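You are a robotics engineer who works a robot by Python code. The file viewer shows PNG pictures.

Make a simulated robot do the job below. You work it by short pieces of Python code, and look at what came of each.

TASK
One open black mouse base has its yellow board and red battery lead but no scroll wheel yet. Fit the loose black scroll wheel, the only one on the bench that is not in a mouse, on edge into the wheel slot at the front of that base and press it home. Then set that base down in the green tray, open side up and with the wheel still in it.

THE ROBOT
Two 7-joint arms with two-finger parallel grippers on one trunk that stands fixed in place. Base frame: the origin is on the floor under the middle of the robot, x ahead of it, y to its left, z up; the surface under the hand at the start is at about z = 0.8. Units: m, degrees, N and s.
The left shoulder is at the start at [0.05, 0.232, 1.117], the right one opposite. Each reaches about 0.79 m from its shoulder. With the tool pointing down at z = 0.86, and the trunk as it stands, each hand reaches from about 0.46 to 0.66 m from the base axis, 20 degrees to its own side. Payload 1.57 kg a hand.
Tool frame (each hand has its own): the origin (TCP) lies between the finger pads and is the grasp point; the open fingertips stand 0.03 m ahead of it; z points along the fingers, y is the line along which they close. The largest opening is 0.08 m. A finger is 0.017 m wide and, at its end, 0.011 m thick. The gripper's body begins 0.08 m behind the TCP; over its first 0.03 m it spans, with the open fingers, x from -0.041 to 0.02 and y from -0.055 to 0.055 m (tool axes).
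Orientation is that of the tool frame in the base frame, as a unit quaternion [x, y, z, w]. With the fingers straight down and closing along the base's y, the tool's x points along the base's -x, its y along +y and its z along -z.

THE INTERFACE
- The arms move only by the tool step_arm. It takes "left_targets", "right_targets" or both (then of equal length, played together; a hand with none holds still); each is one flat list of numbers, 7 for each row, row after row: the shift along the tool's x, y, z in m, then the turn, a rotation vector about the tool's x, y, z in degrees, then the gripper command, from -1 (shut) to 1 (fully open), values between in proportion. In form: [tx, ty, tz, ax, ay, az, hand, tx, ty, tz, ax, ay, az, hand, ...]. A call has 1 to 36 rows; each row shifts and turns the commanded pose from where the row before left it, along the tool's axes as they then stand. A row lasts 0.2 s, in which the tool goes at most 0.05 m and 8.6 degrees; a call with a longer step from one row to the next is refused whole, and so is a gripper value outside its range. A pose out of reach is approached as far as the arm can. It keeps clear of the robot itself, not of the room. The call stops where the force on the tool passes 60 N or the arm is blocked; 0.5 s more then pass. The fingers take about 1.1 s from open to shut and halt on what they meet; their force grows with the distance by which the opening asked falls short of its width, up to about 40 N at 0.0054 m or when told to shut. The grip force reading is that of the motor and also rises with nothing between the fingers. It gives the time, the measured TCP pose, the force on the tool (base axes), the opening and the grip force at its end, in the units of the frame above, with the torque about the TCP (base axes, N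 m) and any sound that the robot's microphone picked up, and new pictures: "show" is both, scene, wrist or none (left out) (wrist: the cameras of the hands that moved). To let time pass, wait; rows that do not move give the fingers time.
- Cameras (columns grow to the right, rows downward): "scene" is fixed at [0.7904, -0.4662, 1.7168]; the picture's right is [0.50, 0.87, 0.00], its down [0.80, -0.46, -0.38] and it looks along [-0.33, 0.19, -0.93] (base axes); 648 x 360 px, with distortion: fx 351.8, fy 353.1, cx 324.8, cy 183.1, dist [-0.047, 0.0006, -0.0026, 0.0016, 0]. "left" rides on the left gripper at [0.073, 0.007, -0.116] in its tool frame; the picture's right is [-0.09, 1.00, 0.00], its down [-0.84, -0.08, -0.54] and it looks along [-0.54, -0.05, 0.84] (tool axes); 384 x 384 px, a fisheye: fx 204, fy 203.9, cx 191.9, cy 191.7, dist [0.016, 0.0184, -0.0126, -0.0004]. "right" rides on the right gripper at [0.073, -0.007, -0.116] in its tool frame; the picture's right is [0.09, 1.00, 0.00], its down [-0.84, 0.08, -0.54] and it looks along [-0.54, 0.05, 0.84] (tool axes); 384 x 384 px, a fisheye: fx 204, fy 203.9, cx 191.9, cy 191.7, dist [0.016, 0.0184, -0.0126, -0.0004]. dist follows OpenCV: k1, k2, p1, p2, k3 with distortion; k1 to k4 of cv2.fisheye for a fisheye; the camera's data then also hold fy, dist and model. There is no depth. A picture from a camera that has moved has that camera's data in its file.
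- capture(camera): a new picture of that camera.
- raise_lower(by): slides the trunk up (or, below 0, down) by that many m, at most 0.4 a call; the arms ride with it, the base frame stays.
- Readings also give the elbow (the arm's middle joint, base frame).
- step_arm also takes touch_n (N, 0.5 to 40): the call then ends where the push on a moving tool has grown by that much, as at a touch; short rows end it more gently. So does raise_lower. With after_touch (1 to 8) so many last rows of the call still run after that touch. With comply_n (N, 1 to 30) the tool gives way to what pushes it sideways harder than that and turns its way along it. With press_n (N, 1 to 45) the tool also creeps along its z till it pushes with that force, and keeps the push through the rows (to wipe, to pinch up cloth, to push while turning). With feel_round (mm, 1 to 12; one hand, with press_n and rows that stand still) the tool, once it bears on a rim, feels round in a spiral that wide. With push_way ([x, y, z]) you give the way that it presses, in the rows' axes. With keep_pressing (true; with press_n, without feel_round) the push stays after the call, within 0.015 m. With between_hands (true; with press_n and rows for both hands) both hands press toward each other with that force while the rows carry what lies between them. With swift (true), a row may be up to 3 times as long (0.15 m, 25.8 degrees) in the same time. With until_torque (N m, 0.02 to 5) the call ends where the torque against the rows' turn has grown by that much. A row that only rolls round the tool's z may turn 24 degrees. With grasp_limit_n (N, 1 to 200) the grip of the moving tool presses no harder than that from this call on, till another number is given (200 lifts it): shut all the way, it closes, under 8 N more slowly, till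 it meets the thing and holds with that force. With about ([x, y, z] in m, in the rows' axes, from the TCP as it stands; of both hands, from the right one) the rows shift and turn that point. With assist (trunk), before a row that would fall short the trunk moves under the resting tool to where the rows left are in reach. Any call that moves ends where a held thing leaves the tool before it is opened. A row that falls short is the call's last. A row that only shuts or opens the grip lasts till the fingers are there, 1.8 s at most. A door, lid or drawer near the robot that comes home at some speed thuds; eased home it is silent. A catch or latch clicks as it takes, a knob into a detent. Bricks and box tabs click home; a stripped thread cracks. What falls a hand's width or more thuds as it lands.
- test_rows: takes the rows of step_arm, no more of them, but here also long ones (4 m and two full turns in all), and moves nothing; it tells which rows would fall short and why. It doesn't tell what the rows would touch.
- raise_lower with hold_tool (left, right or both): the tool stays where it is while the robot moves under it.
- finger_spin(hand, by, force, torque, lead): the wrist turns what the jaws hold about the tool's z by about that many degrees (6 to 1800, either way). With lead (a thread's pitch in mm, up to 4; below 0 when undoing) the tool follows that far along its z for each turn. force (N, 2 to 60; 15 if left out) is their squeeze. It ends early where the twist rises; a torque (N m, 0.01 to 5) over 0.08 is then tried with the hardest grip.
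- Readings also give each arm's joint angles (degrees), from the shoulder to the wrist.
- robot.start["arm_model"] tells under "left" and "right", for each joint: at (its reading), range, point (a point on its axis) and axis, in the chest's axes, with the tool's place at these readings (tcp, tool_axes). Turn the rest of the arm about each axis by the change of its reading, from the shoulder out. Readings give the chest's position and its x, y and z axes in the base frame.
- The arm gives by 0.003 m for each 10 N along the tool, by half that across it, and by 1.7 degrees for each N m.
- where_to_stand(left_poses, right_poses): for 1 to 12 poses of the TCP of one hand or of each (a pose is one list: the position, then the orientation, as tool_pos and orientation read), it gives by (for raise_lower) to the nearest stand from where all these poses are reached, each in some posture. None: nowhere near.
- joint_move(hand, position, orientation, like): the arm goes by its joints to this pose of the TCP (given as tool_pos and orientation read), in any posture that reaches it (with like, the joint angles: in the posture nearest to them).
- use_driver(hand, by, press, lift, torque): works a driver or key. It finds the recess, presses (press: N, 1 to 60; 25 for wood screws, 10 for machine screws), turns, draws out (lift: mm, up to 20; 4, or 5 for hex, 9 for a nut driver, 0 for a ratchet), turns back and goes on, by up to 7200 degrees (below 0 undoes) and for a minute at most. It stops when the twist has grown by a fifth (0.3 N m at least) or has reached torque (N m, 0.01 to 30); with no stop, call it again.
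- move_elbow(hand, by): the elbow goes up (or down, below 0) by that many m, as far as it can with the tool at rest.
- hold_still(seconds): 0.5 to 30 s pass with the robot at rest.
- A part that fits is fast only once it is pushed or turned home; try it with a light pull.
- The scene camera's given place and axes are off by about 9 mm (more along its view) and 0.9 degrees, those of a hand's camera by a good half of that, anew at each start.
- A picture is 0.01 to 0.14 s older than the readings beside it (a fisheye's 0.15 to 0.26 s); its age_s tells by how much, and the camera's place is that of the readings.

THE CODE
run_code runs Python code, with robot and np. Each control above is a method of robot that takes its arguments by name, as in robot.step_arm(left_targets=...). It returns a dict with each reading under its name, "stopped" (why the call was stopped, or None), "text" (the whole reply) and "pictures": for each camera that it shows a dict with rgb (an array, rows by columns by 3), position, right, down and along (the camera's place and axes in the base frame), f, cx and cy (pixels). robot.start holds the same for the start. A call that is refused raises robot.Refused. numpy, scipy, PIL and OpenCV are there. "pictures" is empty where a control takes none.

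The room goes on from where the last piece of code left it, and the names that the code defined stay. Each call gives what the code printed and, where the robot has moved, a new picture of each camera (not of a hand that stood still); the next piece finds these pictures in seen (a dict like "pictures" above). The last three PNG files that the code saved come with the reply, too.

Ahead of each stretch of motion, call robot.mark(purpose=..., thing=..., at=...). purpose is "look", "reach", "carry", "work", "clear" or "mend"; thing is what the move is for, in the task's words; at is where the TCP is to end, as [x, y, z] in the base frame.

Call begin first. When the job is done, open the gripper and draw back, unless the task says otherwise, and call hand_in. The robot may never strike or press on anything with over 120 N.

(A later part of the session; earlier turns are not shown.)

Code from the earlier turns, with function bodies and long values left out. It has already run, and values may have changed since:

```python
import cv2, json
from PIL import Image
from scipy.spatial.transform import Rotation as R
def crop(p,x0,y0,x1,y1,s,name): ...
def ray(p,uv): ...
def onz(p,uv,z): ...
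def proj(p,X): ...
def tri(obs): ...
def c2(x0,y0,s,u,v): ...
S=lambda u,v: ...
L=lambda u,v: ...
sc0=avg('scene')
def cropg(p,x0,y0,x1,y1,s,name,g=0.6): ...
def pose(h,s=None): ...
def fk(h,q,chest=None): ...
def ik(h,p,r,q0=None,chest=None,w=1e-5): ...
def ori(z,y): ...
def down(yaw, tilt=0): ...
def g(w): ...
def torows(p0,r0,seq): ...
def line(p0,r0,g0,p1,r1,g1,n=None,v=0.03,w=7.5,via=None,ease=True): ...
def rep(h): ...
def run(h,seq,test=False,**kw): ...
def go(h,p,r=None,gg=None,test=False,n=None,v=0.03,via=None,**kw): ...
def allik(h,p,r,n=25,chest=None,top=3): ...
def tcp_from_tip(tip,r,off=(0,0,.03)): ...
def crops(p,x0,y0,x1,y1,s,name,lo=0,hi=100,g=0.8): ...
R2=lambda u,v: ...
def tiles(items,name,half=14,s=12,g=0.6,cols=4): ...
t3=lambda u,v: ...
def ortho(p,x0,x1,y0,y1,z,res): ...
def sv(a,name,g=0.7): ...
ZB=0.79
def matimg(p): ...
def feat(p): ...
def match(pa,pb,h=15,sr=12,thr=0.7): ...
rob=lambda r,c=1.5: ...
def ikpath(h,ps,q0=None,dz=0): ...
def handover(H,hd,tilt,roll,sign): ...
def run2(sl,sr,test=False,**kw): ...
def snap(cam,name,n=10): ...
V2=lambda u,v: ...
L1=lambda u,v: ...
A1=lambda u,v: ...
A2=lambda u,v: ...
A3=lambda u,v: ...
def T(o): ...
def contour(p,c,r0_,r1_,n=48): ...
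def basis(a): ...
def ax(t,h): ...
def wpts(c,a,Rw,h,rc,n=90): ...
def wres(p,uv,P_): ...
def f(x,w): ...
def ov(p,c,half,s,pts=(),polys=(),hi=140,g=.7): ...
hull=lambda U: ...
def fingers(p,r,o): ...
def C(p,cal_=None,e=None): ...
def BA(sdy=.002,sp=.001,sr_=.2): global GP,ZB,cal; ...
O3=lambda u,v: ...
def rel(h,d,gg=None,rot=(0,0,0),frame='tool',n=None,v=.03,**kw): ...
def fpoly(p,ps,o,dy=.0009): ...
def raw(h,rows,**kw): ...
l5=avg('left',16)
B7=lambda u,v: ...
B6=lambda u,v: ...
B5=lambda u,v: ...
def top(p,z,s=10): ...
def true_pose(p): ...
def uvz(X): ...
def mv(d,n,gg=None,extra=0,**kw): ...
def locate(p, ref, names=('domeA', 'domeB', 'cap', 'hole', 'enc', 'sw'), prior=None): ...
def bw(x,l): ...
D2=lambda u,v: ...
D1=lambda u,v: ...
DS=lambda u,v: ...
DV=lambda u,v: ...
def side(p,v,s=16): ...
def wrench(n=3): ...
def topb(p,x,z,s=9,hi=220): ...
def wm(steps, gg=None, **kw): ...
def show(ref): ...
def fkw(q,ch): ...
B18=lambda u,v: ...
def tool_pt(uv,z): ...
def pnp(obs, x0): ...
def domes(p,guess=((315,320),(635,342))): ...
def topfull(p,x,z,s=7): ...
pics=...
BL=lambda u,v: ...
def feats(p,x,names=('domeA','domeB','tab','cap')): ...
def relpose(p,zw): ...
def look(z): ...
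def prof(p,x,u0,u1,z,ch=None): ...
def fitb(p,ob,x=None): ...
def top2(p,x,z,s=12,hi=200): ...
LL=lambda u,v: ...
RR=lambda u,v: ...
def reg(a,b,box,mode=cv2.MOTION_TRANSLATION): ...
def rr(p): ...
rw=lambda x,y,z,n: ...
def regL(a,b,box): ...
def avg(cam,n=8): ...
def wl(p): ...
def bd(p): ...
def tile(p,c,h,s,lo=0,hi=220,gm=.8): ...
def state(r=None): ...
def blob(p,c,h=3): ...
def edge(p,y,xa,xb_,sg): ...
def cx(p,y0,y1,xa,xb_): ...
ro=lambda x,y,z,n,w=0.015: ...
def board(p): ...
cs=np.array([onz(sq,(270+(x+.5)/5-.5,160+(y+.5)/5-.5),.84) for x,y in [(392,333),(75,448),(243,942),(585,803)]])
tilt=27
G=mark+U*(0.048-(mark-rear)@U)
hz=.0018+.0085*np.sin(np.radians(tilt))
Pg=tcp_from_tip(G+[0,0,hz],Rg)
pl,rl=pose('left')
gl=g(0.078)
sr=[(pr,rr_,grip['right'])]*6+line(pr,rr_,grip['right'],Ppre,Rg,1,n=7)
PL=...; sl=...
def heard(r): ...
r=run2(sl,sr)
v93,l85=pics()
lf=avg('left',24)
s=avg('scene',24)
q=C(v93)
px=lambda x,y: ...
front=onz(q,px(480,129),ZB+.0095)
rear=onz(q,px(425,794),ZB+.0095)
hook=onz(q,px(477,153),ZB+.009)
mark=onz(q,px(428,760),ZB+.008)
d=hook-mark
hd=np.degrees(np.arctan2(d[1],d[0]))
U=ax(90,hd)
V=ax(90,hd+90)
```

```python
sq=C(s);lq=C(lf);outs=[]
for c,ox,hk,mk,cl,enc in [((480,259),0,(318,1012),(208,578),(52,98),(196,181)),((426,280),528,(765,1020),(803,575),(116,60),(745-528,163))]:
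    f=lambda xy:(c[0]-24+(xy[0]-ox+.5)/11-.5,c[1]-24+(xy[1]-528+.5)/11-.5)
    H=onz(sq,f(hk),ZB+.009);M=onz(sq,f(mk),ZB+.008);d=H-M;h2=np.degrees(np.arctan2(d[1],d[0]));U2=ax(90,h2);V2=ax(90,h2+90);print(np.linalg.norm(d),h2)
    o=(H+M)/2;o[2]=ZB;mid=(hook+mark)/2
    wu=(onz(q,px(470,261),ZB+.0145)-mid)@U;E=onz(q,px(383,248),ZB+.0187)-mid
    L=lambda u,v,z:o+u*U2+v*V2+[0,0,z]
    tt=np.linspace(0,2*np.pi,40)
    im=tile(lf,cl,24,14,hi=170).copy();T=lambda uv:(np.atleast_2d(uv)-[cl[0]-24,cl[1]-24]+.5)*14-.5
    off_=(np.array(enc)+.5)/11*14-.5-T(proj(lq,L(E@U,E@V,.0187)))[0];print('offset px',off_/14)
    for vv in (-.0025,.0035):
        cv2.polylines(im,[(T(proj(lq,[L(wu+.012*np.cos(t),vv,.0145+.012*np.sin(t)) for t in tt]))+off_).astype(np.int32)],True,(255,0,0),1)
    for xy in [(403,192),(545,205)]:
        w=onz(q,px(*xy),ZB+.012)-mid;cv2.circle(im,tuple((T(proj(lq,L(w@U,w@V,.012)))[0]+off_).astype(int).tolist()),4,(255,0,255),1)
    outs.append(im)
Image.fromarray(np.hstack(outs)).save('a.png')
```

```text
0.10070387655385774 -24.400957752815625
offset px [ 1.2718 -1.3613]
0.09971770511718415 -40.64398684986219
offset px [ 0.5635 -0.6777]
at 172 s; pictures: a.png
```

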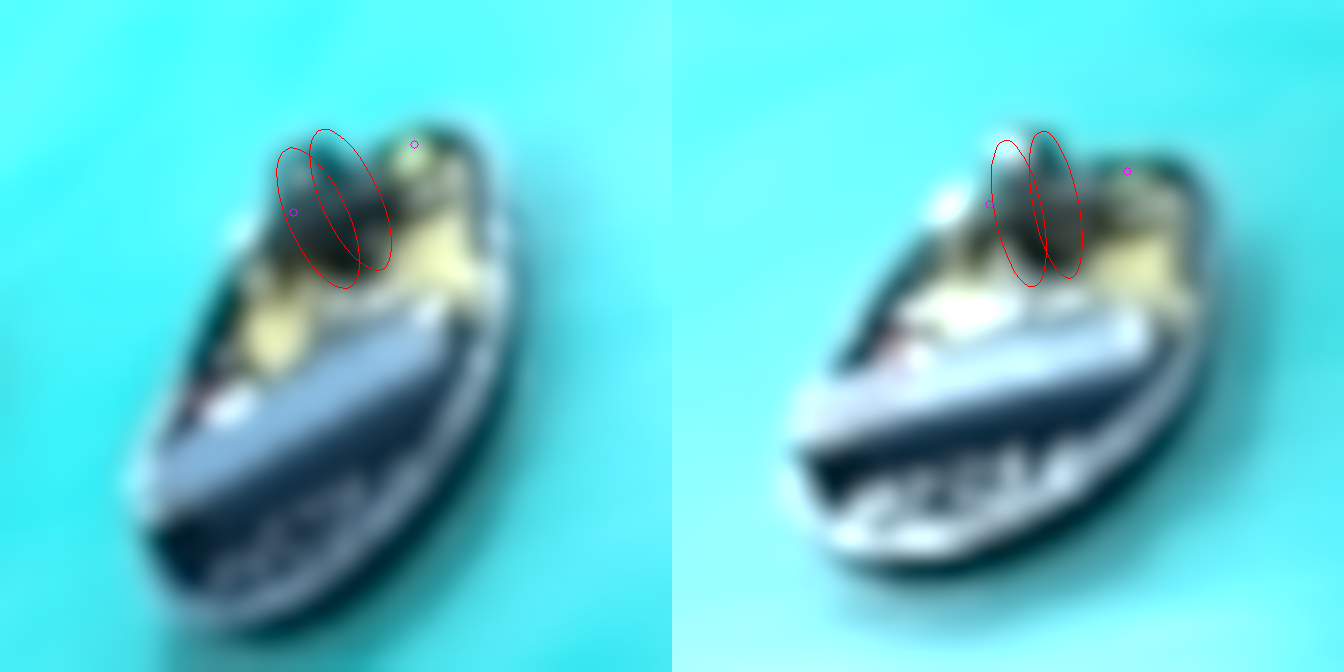

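```python
G=mark+U*(0.0485-(mark-rear)@U)-0.0003*V;G[2]=ZB
Rg=down(180+hd,-tilt);Pg=tcp_from_tip(G+[0,0,hz+.0008],Rg)
robot.mark(purpose='reach',thing='mouse base',at=[float(x) for x in Pg])
r=go('right',Pg,Rg,g(0.074),n=4,touch_n=3);heard(r)
if r['stopped'] is None:
    r=raw('right',[[0,0,0,0,0,0,-1]],grasp_limit_n=18)
v94,l86=pics()
crops(v94,120,80,270,230,6,'a.png',0,200,.8);crops(l86,270,70,370,170,8,'b.png',0,200,.8)
```

```text
right t 173.5 stop None pos [ 0.4418 -0.2815  0.8317] z [ 0.3379 -0.2946 -0.8939] y [-0.6623 -0.7492 -0.0034] F [0.8, 1.0, 0.3] T [0.0, 0.0, 0.01] open 0.074 0.0 q [99.8, 50.4, -122.5, 117.4, -122.4, 75.3, 117.1] chest [0.0011, 0.0006, 1.1179]
sounds: []
right t 174.6 stop None pos [ 0.442  -0.2815  0.8316] z [ 0.339  -0.2926 -0.8941] y [-0.6606 -0.7507 -0.0048] F [-0.4, 0.4, -0.7] T [0.0, -0.04, 0.0] open 0.0628 15.4 q [99.8, 50.4, -122.5, 117.4, -122.4, 75.3, 117.1] chest [0.0011, 0.0006, 1.1179]
["right joints allow a turn about the tool's z of: [60.0, -300.0]"]
at 175 s; pictures: scene, right, a.png, b.png
```

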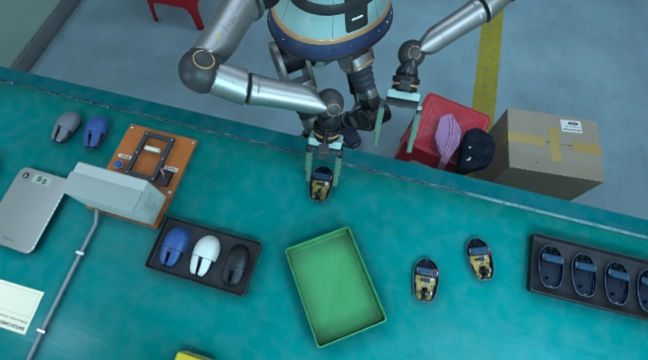

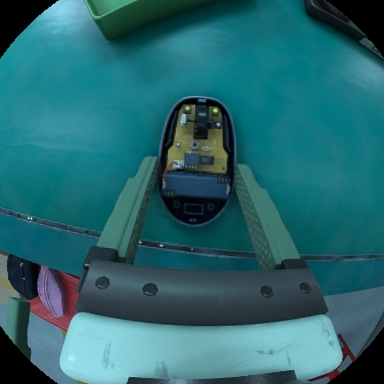

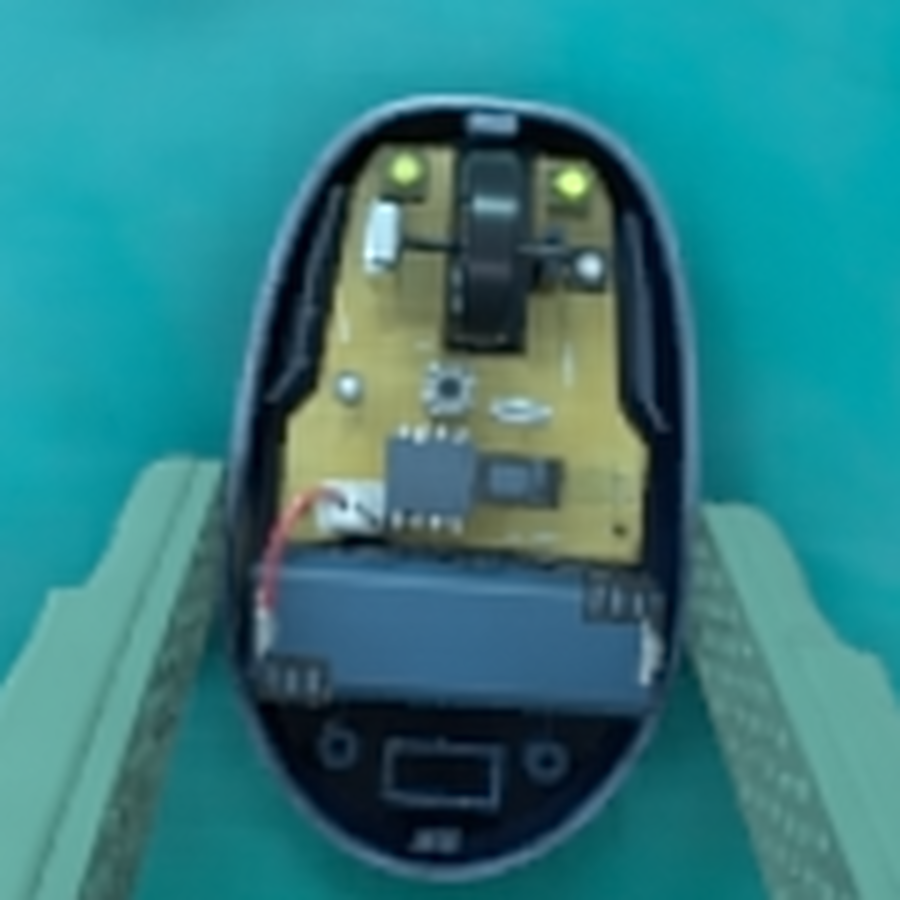

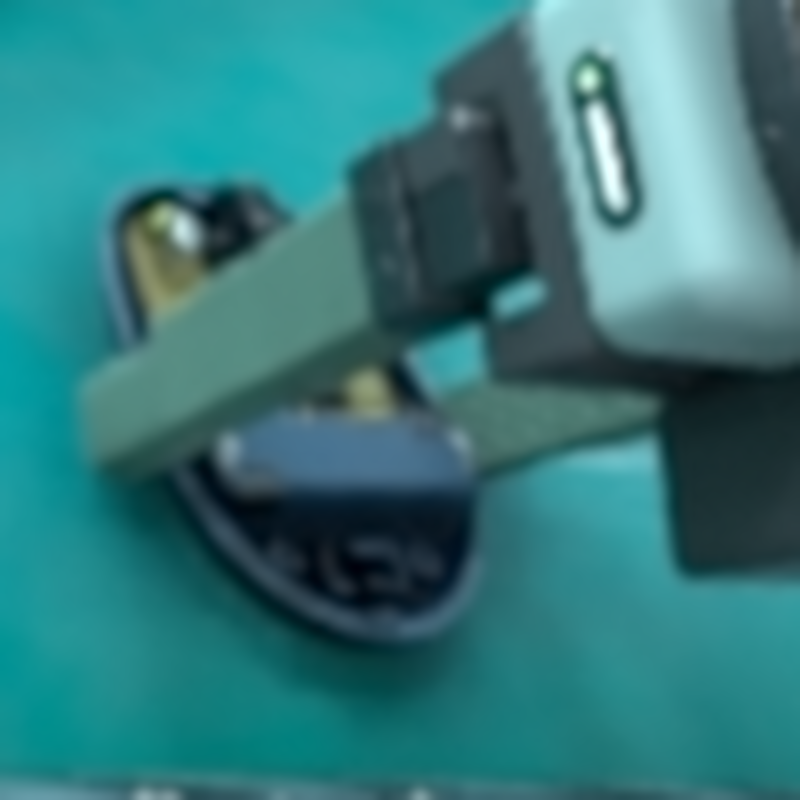

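```python
pr,rr_=pose('right');dyaw=-9.5-hd
Rp=R.from_euler('z',dyaw,degrees=True)*rr_
tip0=pr+rr_.apply([0,0,.03]);Pp=tcp_from_tip([0.692,-0.399,tip0[2]+0.003],Rp);Pa=Pp+[0,0,.009]
seq=line(pr,rr_,-1,Pa,Rp,-1,n=20,via=[pr+[0,0,.10],Pa+[-.005,0,.085]])
tt=np.linspace(0,2*np.pi,36);outl=np.array([G+U*(.006+.056*np.cos(t))+V*.034*np.sin(t) for t in tt]);loc=rr_.inv().apply(outl-pr)
walls=np.vstack([np.linspace(cs[i],cs[(i+1)%4],60) for i in range(4)])
for p_,r_,_ in seq:
    w=p_+r_.apply(loc);dxy=np.linalg.norm(w[:,None,:2]-walls[None,:,:2],axis=2).min()
    print(p_.round(3),'bottom over rim',round(1e3*(w[:,2].min()-.84)),'from wall',round(1e3*dxy))
run('right',seq+[(Pp-[0,0,.006],Rp,-1)],test=True)
```

```text
[ 0.443 -0.282  0.841] bottom over rim -32 from wall 95
[ 0.446 -0.283  0.852] bottom over rim -21 from wall 91
[ 0.451 -0.286  0.864] bottom over rim -9 from wall 84
[ 0.461 -0.291  0.875] bottom over rim 2 from wall 73
[ 0.473 -0.297  0.884] bottom over rim 11 from wall 60
[ 0.487 -0.304  0.892] bottom over rim 19 from wall 44
[ 0.503 -0.312  0.898] bottom over rim 25 from wall 26
[ 0.52  -0.32   0.903] bottom over rim 30 from wall 7
[ 0.538 -0.329  0.906] bottom over rim 33 from wall 1
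[ 0.556 -0.338  0.907] bottom over rim 34 from wall 3
[ 0.574 -0.347  0.907] bottom over rim 34 from wall 3
[ 0.592 -0.356  0.905] bottom over rim 32 from wall 2
[ 0.61  -0.364  0.902] bottom over rim 29 from wall 1
[ 0.626 -0.372  0.897] bottom over rim 24 from wall 1
[ 0.641 -0.38   0.891] bottom over rim 18 from wall 14
[ 0.654 -0.386  0.883] bottom over rim 10 from wall 28
[ 0.665 -0.391  0.874] bottom over rim 1 from wall 39
[ 0.673 -0.395  0.863] bottom over rim -10 from wall 47
[ 0.677 -0.396  0.853] bottom over rim -20 from wall 49
[ 0.679 -0.397  0.844] bottom over rim -29 from wall 49
every row is in reach
at 175 s; pictures: scene
```

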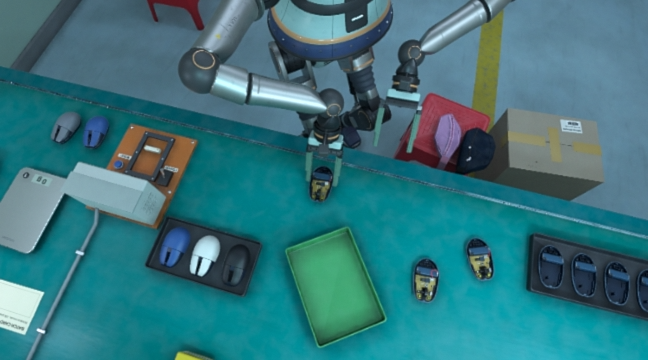

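```python
robot.mark(purpose='carry',thing='mouse base',at=[float(x) for x in Pp])
r=run('right',seq);heard(r)
v95,l87=pics()
print('base shift',reg(v94,v95,(175,196,215,220)),'board',reg(v94,v95,(178,140,215,168)),'wheel',reg(v94,v95,(192,104,212,138)))
Image.fromarray(np.hstack([tile(v94,(200,135),45,8),tile(v95,(200,135),45,8)])).save('a.png')
```

```text
right t 179.0 stop None pos [ 0.6781 -0.3978  0.8456] z [ 0.4428 -0.0741 -0.8936] y [-0.1658 -0.9862 -0.0004] F [-0.5, 0.4, 0.1] T [-0.02, 0.03, 0.03] open 0.0628 15.5 q [86.5, 33.0, -107.0, 37.1, -83.6, 50.3, 15.6] chest [0.0001, 0.0002, 1.1169]
sounds: []
base shift [ 0.15 -0.08] board [0.03 0.02] wheel [ 0.05 -0.07]
at 179 s; pictures: scene, right, a.png
```

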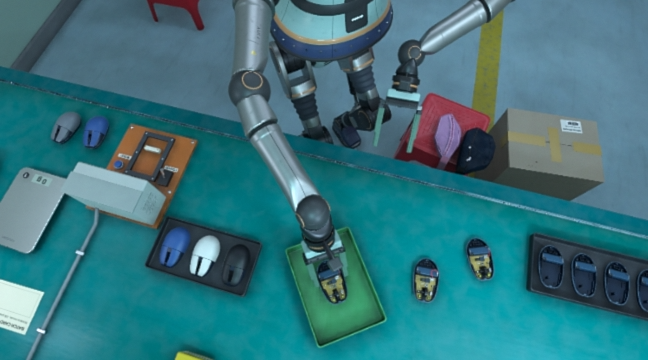

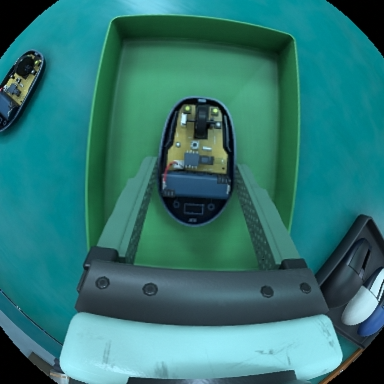

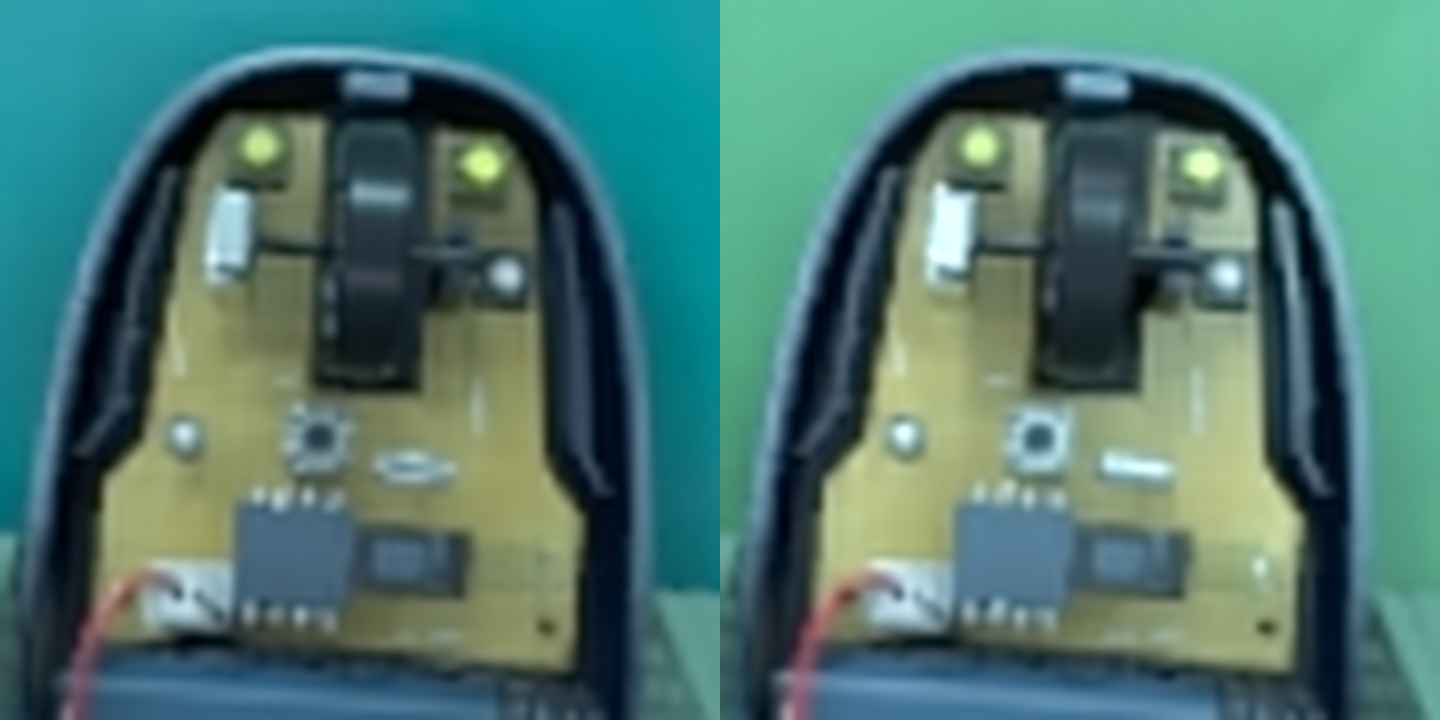

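```python
pr,rr_=pose('right')
r=run('right',line(pr,rr_,-1,pr-[0,0,.006],rr_,-1,n=2,ease=False)+line(pr-[0,0,.006],rr_,-1,pr-[0,0,.017],rr_,-1,n=8,ease=False),touch_n=2.2);heard(r)
v96=avg('right',24);v96.update(cam='right',pose=pose('right'))
print('base shift',reg(v95,v96,(175,196,215,220)),'board',reg(v95,v96,(178,140,215,168)),'wheel',reg(v95,v96,(192,104,212,138)))
crops(v96,0,42,56,102,14,'a.png',0,110,.7)
```

```text
right t 180.8 stop stopped in row 6 (right hand): the force on the tool changed by as much as was asked; the commanded pose now lies on the row's line, as far along as the tool got pos [ 0.679  -0.3964  0.8363] z [ 0.4428 -0.0741 -0.8936] y [-0.1658 -0.9862 -0.0004] F [-0.4, 0.1, 0.5] T [0.03, 0.01, 0.01] open 0.0628 15.6 q [85.1, 32.0, -106.6, 35.1, -83.2, 49.6, 14.7] chest [0.0, 0.0002, 1.1169]
sounds: []
base shift [-0.01  0.01] board [0.   0.01] wheel [ 0.03 -0.  ]
at 181 s; pictures: scene, right, a.png
```

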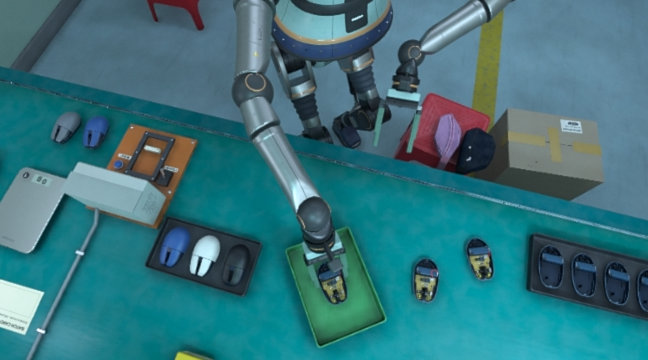

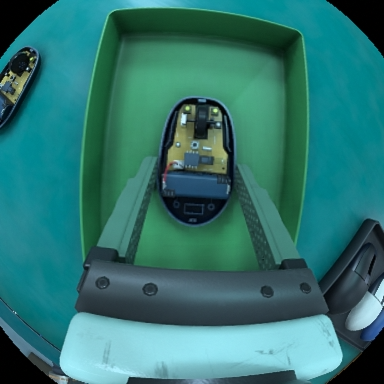

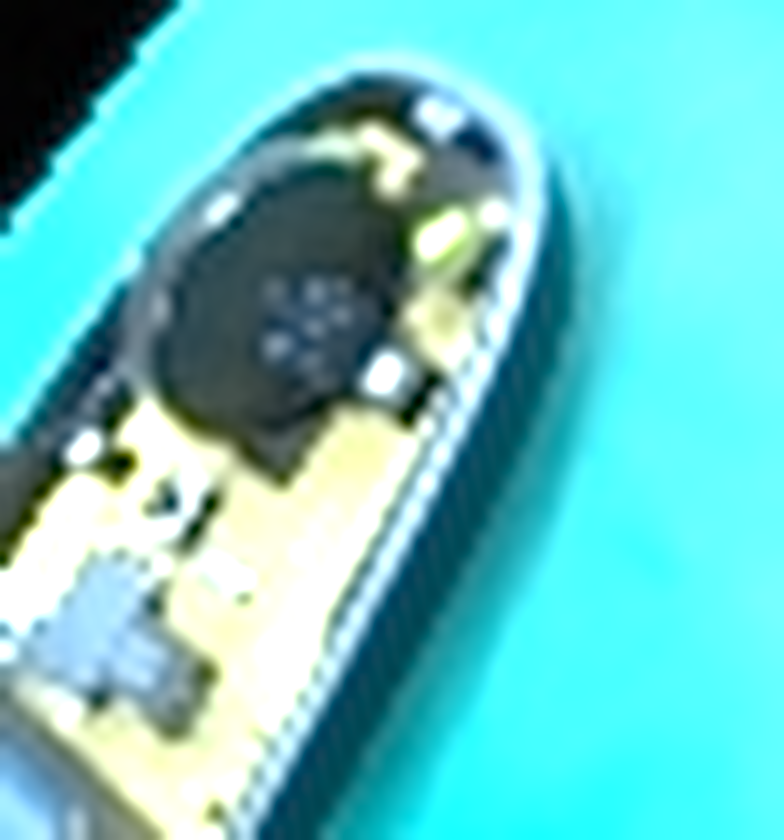

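```python
pr,rr_=pose('right')
r=run('right',[(pr-[0,0,.001],rr_,-1)]*3);heard(r);print(r['right_mean force'])
v97=avg('right',8);print('tray shift',reg(v96,v97,(100,5,135,45)),reg(v96,v97,(275,22,310,60)),'base',reg(v96,v97,(178,140,215,168)))
```

```text
right t 181.5 stop None pos [ 0.6791 -0.3964  0.8362] z [ 0.4448 -0.0748 -0.8925] y [-0.1678 -0.9858 -0.0011] F [-0.5, -0.2, 2.1] T [0.01, -0.02, -0.02] open 0.0628 15.1 q [85.1, 32.0, -106.6, 35.1, -83.2, 49.5, 14.7] chest [-0.0001, 0.0003, 1.117]
sounds: []
[-0.66, -0.53, 1.4]
tray shift [0.11 0.1 ] [0.02 0.2 ] base [-0.01 -0.  ]
at 182 s; pictures: scene
```

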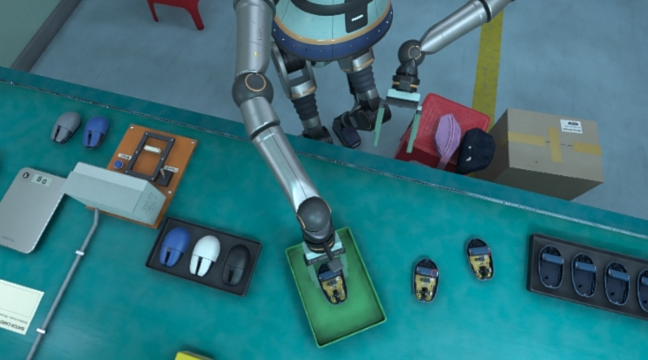

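```python
PE=np.array([0.565,-0.378,0.935])
robot.mark(purpose='clear',thing='mouse base',at=[float(x) for x in PE])
r=raw('right',[[0,0,0,0,0,0,g(0.078)]])
v98=avg('right',10);print('shell',reg(v96,v98,(175,196,215,220)),'board',reg(v96,v98,(178,140,215,168)),'wheel',reg(v96,v98,(192,104,212,138)))
pr,rr_=pose('right')
r=go('right',PE,rr_,None,n=9,via=[pr+[-.012,.002,.09]]);heard(r)
v99=avg('right',16);s2=avg('scene',16)
Image.fromarray(np.hstack([tile(v96,(200,135),45,8),tile(v98,(200,135),45,8)])).save('a.png')
crops(v99,140,30,270,140,7,'b.png',0,200,.8)
Image.fromarray(np.vstack([cv2.resize(np.clip(p['rgb'],0,255).astype(np.uint8),None,fx=1.7,fy=1.7,interpolation=cv2.INTER_CUBIC) for p in (sc0,s2)])).save('c.png')
```

```text
right t 182.1 stop None pos [ 0.6787 -0.3971  0.836 ] z [ 0.4448 -0.0748 -0.8925] y [-0.1678 -0.9858 -0.0011] F [0.3, 0.4, 1.1] T [-0.02, 0.0, -0.03] open 0.0779 0.1 q [85.0, 32.0, -106.6, 35.2, -83.2, 49.4, 14.8] chest [-0.0001, 0.0003, 1.1169]
["right joints allow a turn about the tool's z of: [160.0, -180.0]"]
shell [0.83 0.06] board [ 0.83 -0.22] wheel [ 1.06 -0.48]
right t 184.4 stop None pos [ 0.5645 -0.3784  0.9348] z [ 0.4466 -0.0749 -0.8916] y [-0.1678 -0.9858 -0.0012] F [-0.6, 0.5, -0.3] T [-0.01, 0.02, -0.01] open 0.0779 0.0 q [106.3, 59.5, -111.7, 89.2, -99.6, 61.8, 42.8] chest [0.0, 0.0002, 1.1169]
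sounds: []
at 184 s; pictures: scene, right, a.png, b.png, c.png
```

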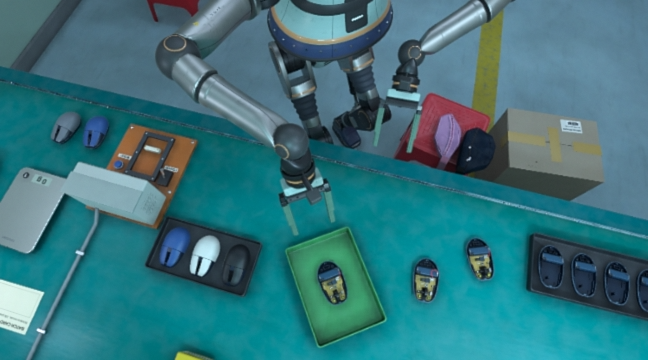

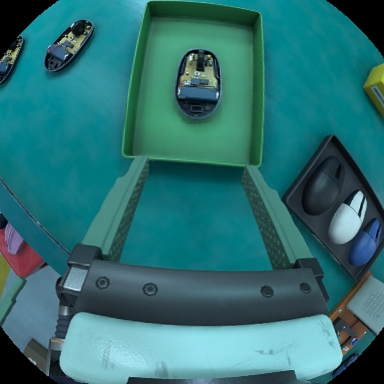

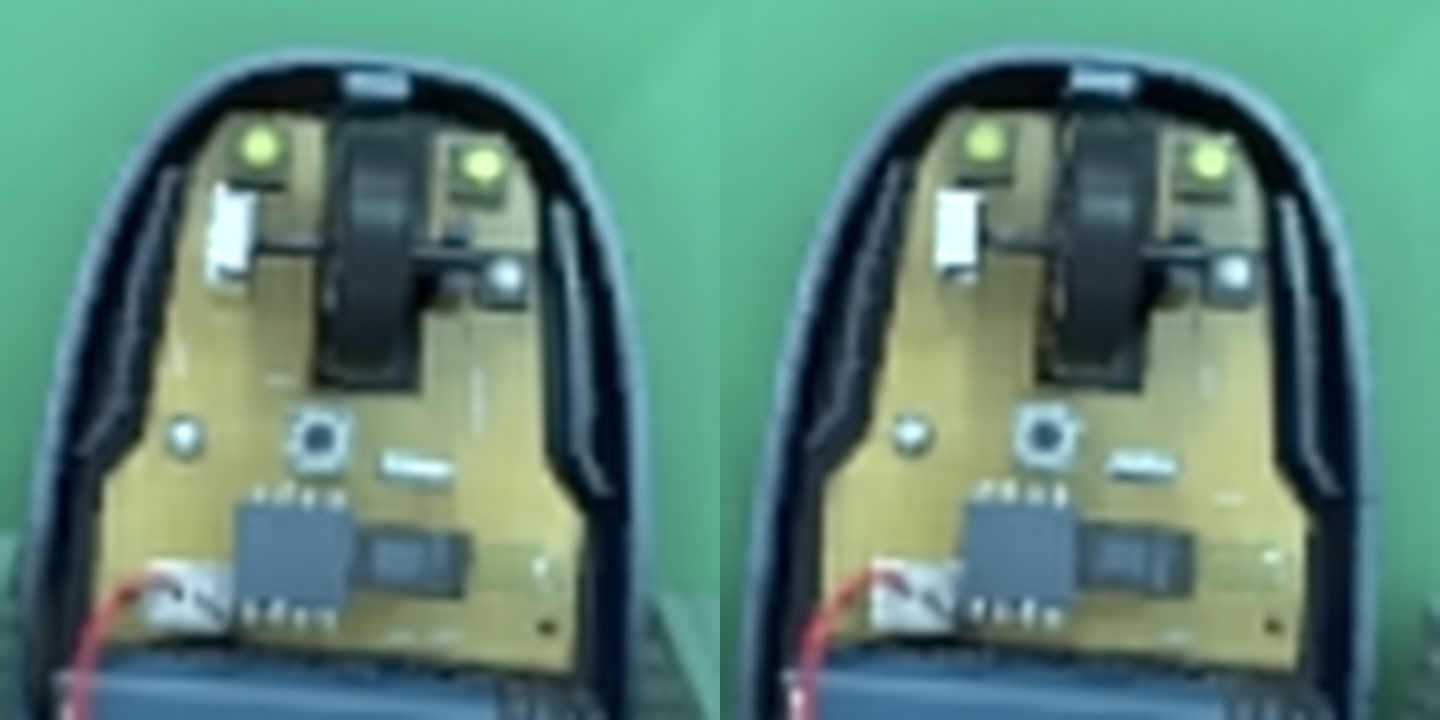

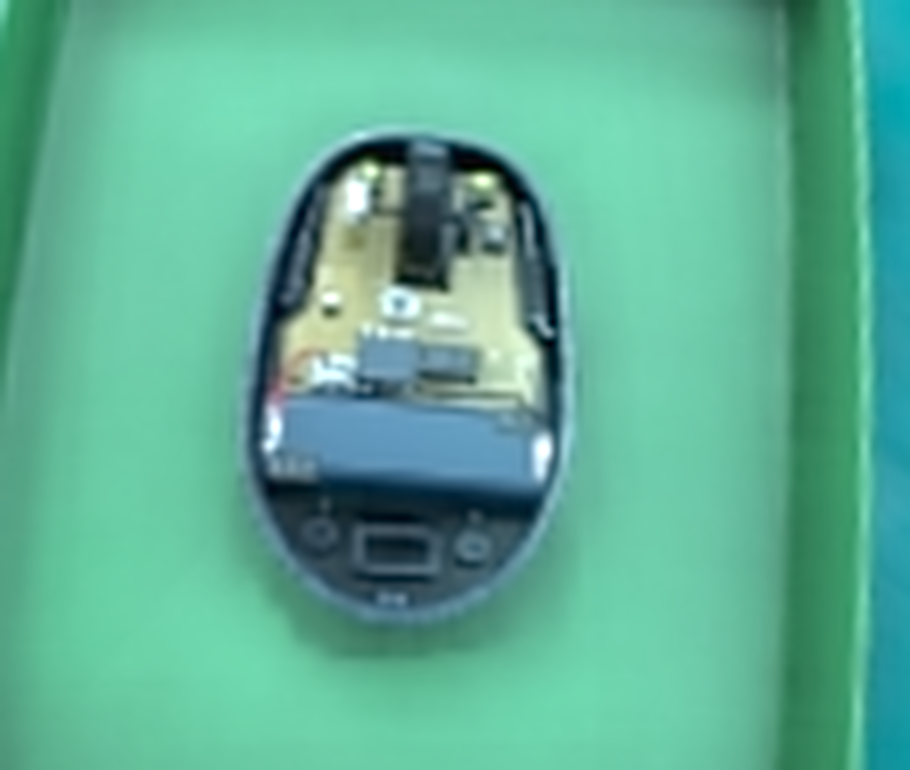

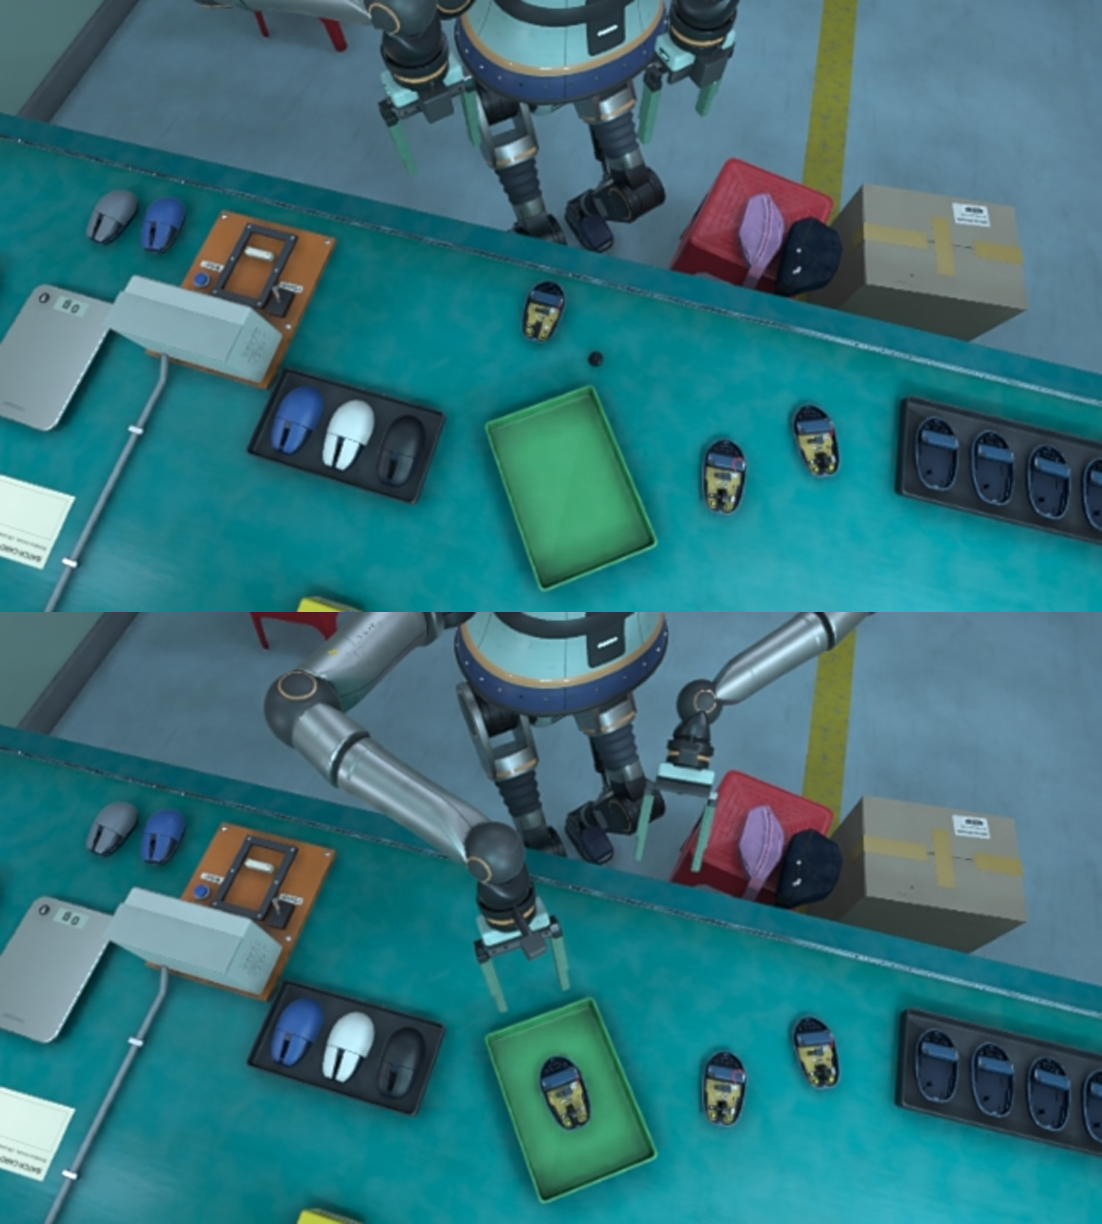

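Request:
hand_in()

```text
Handed in.
```

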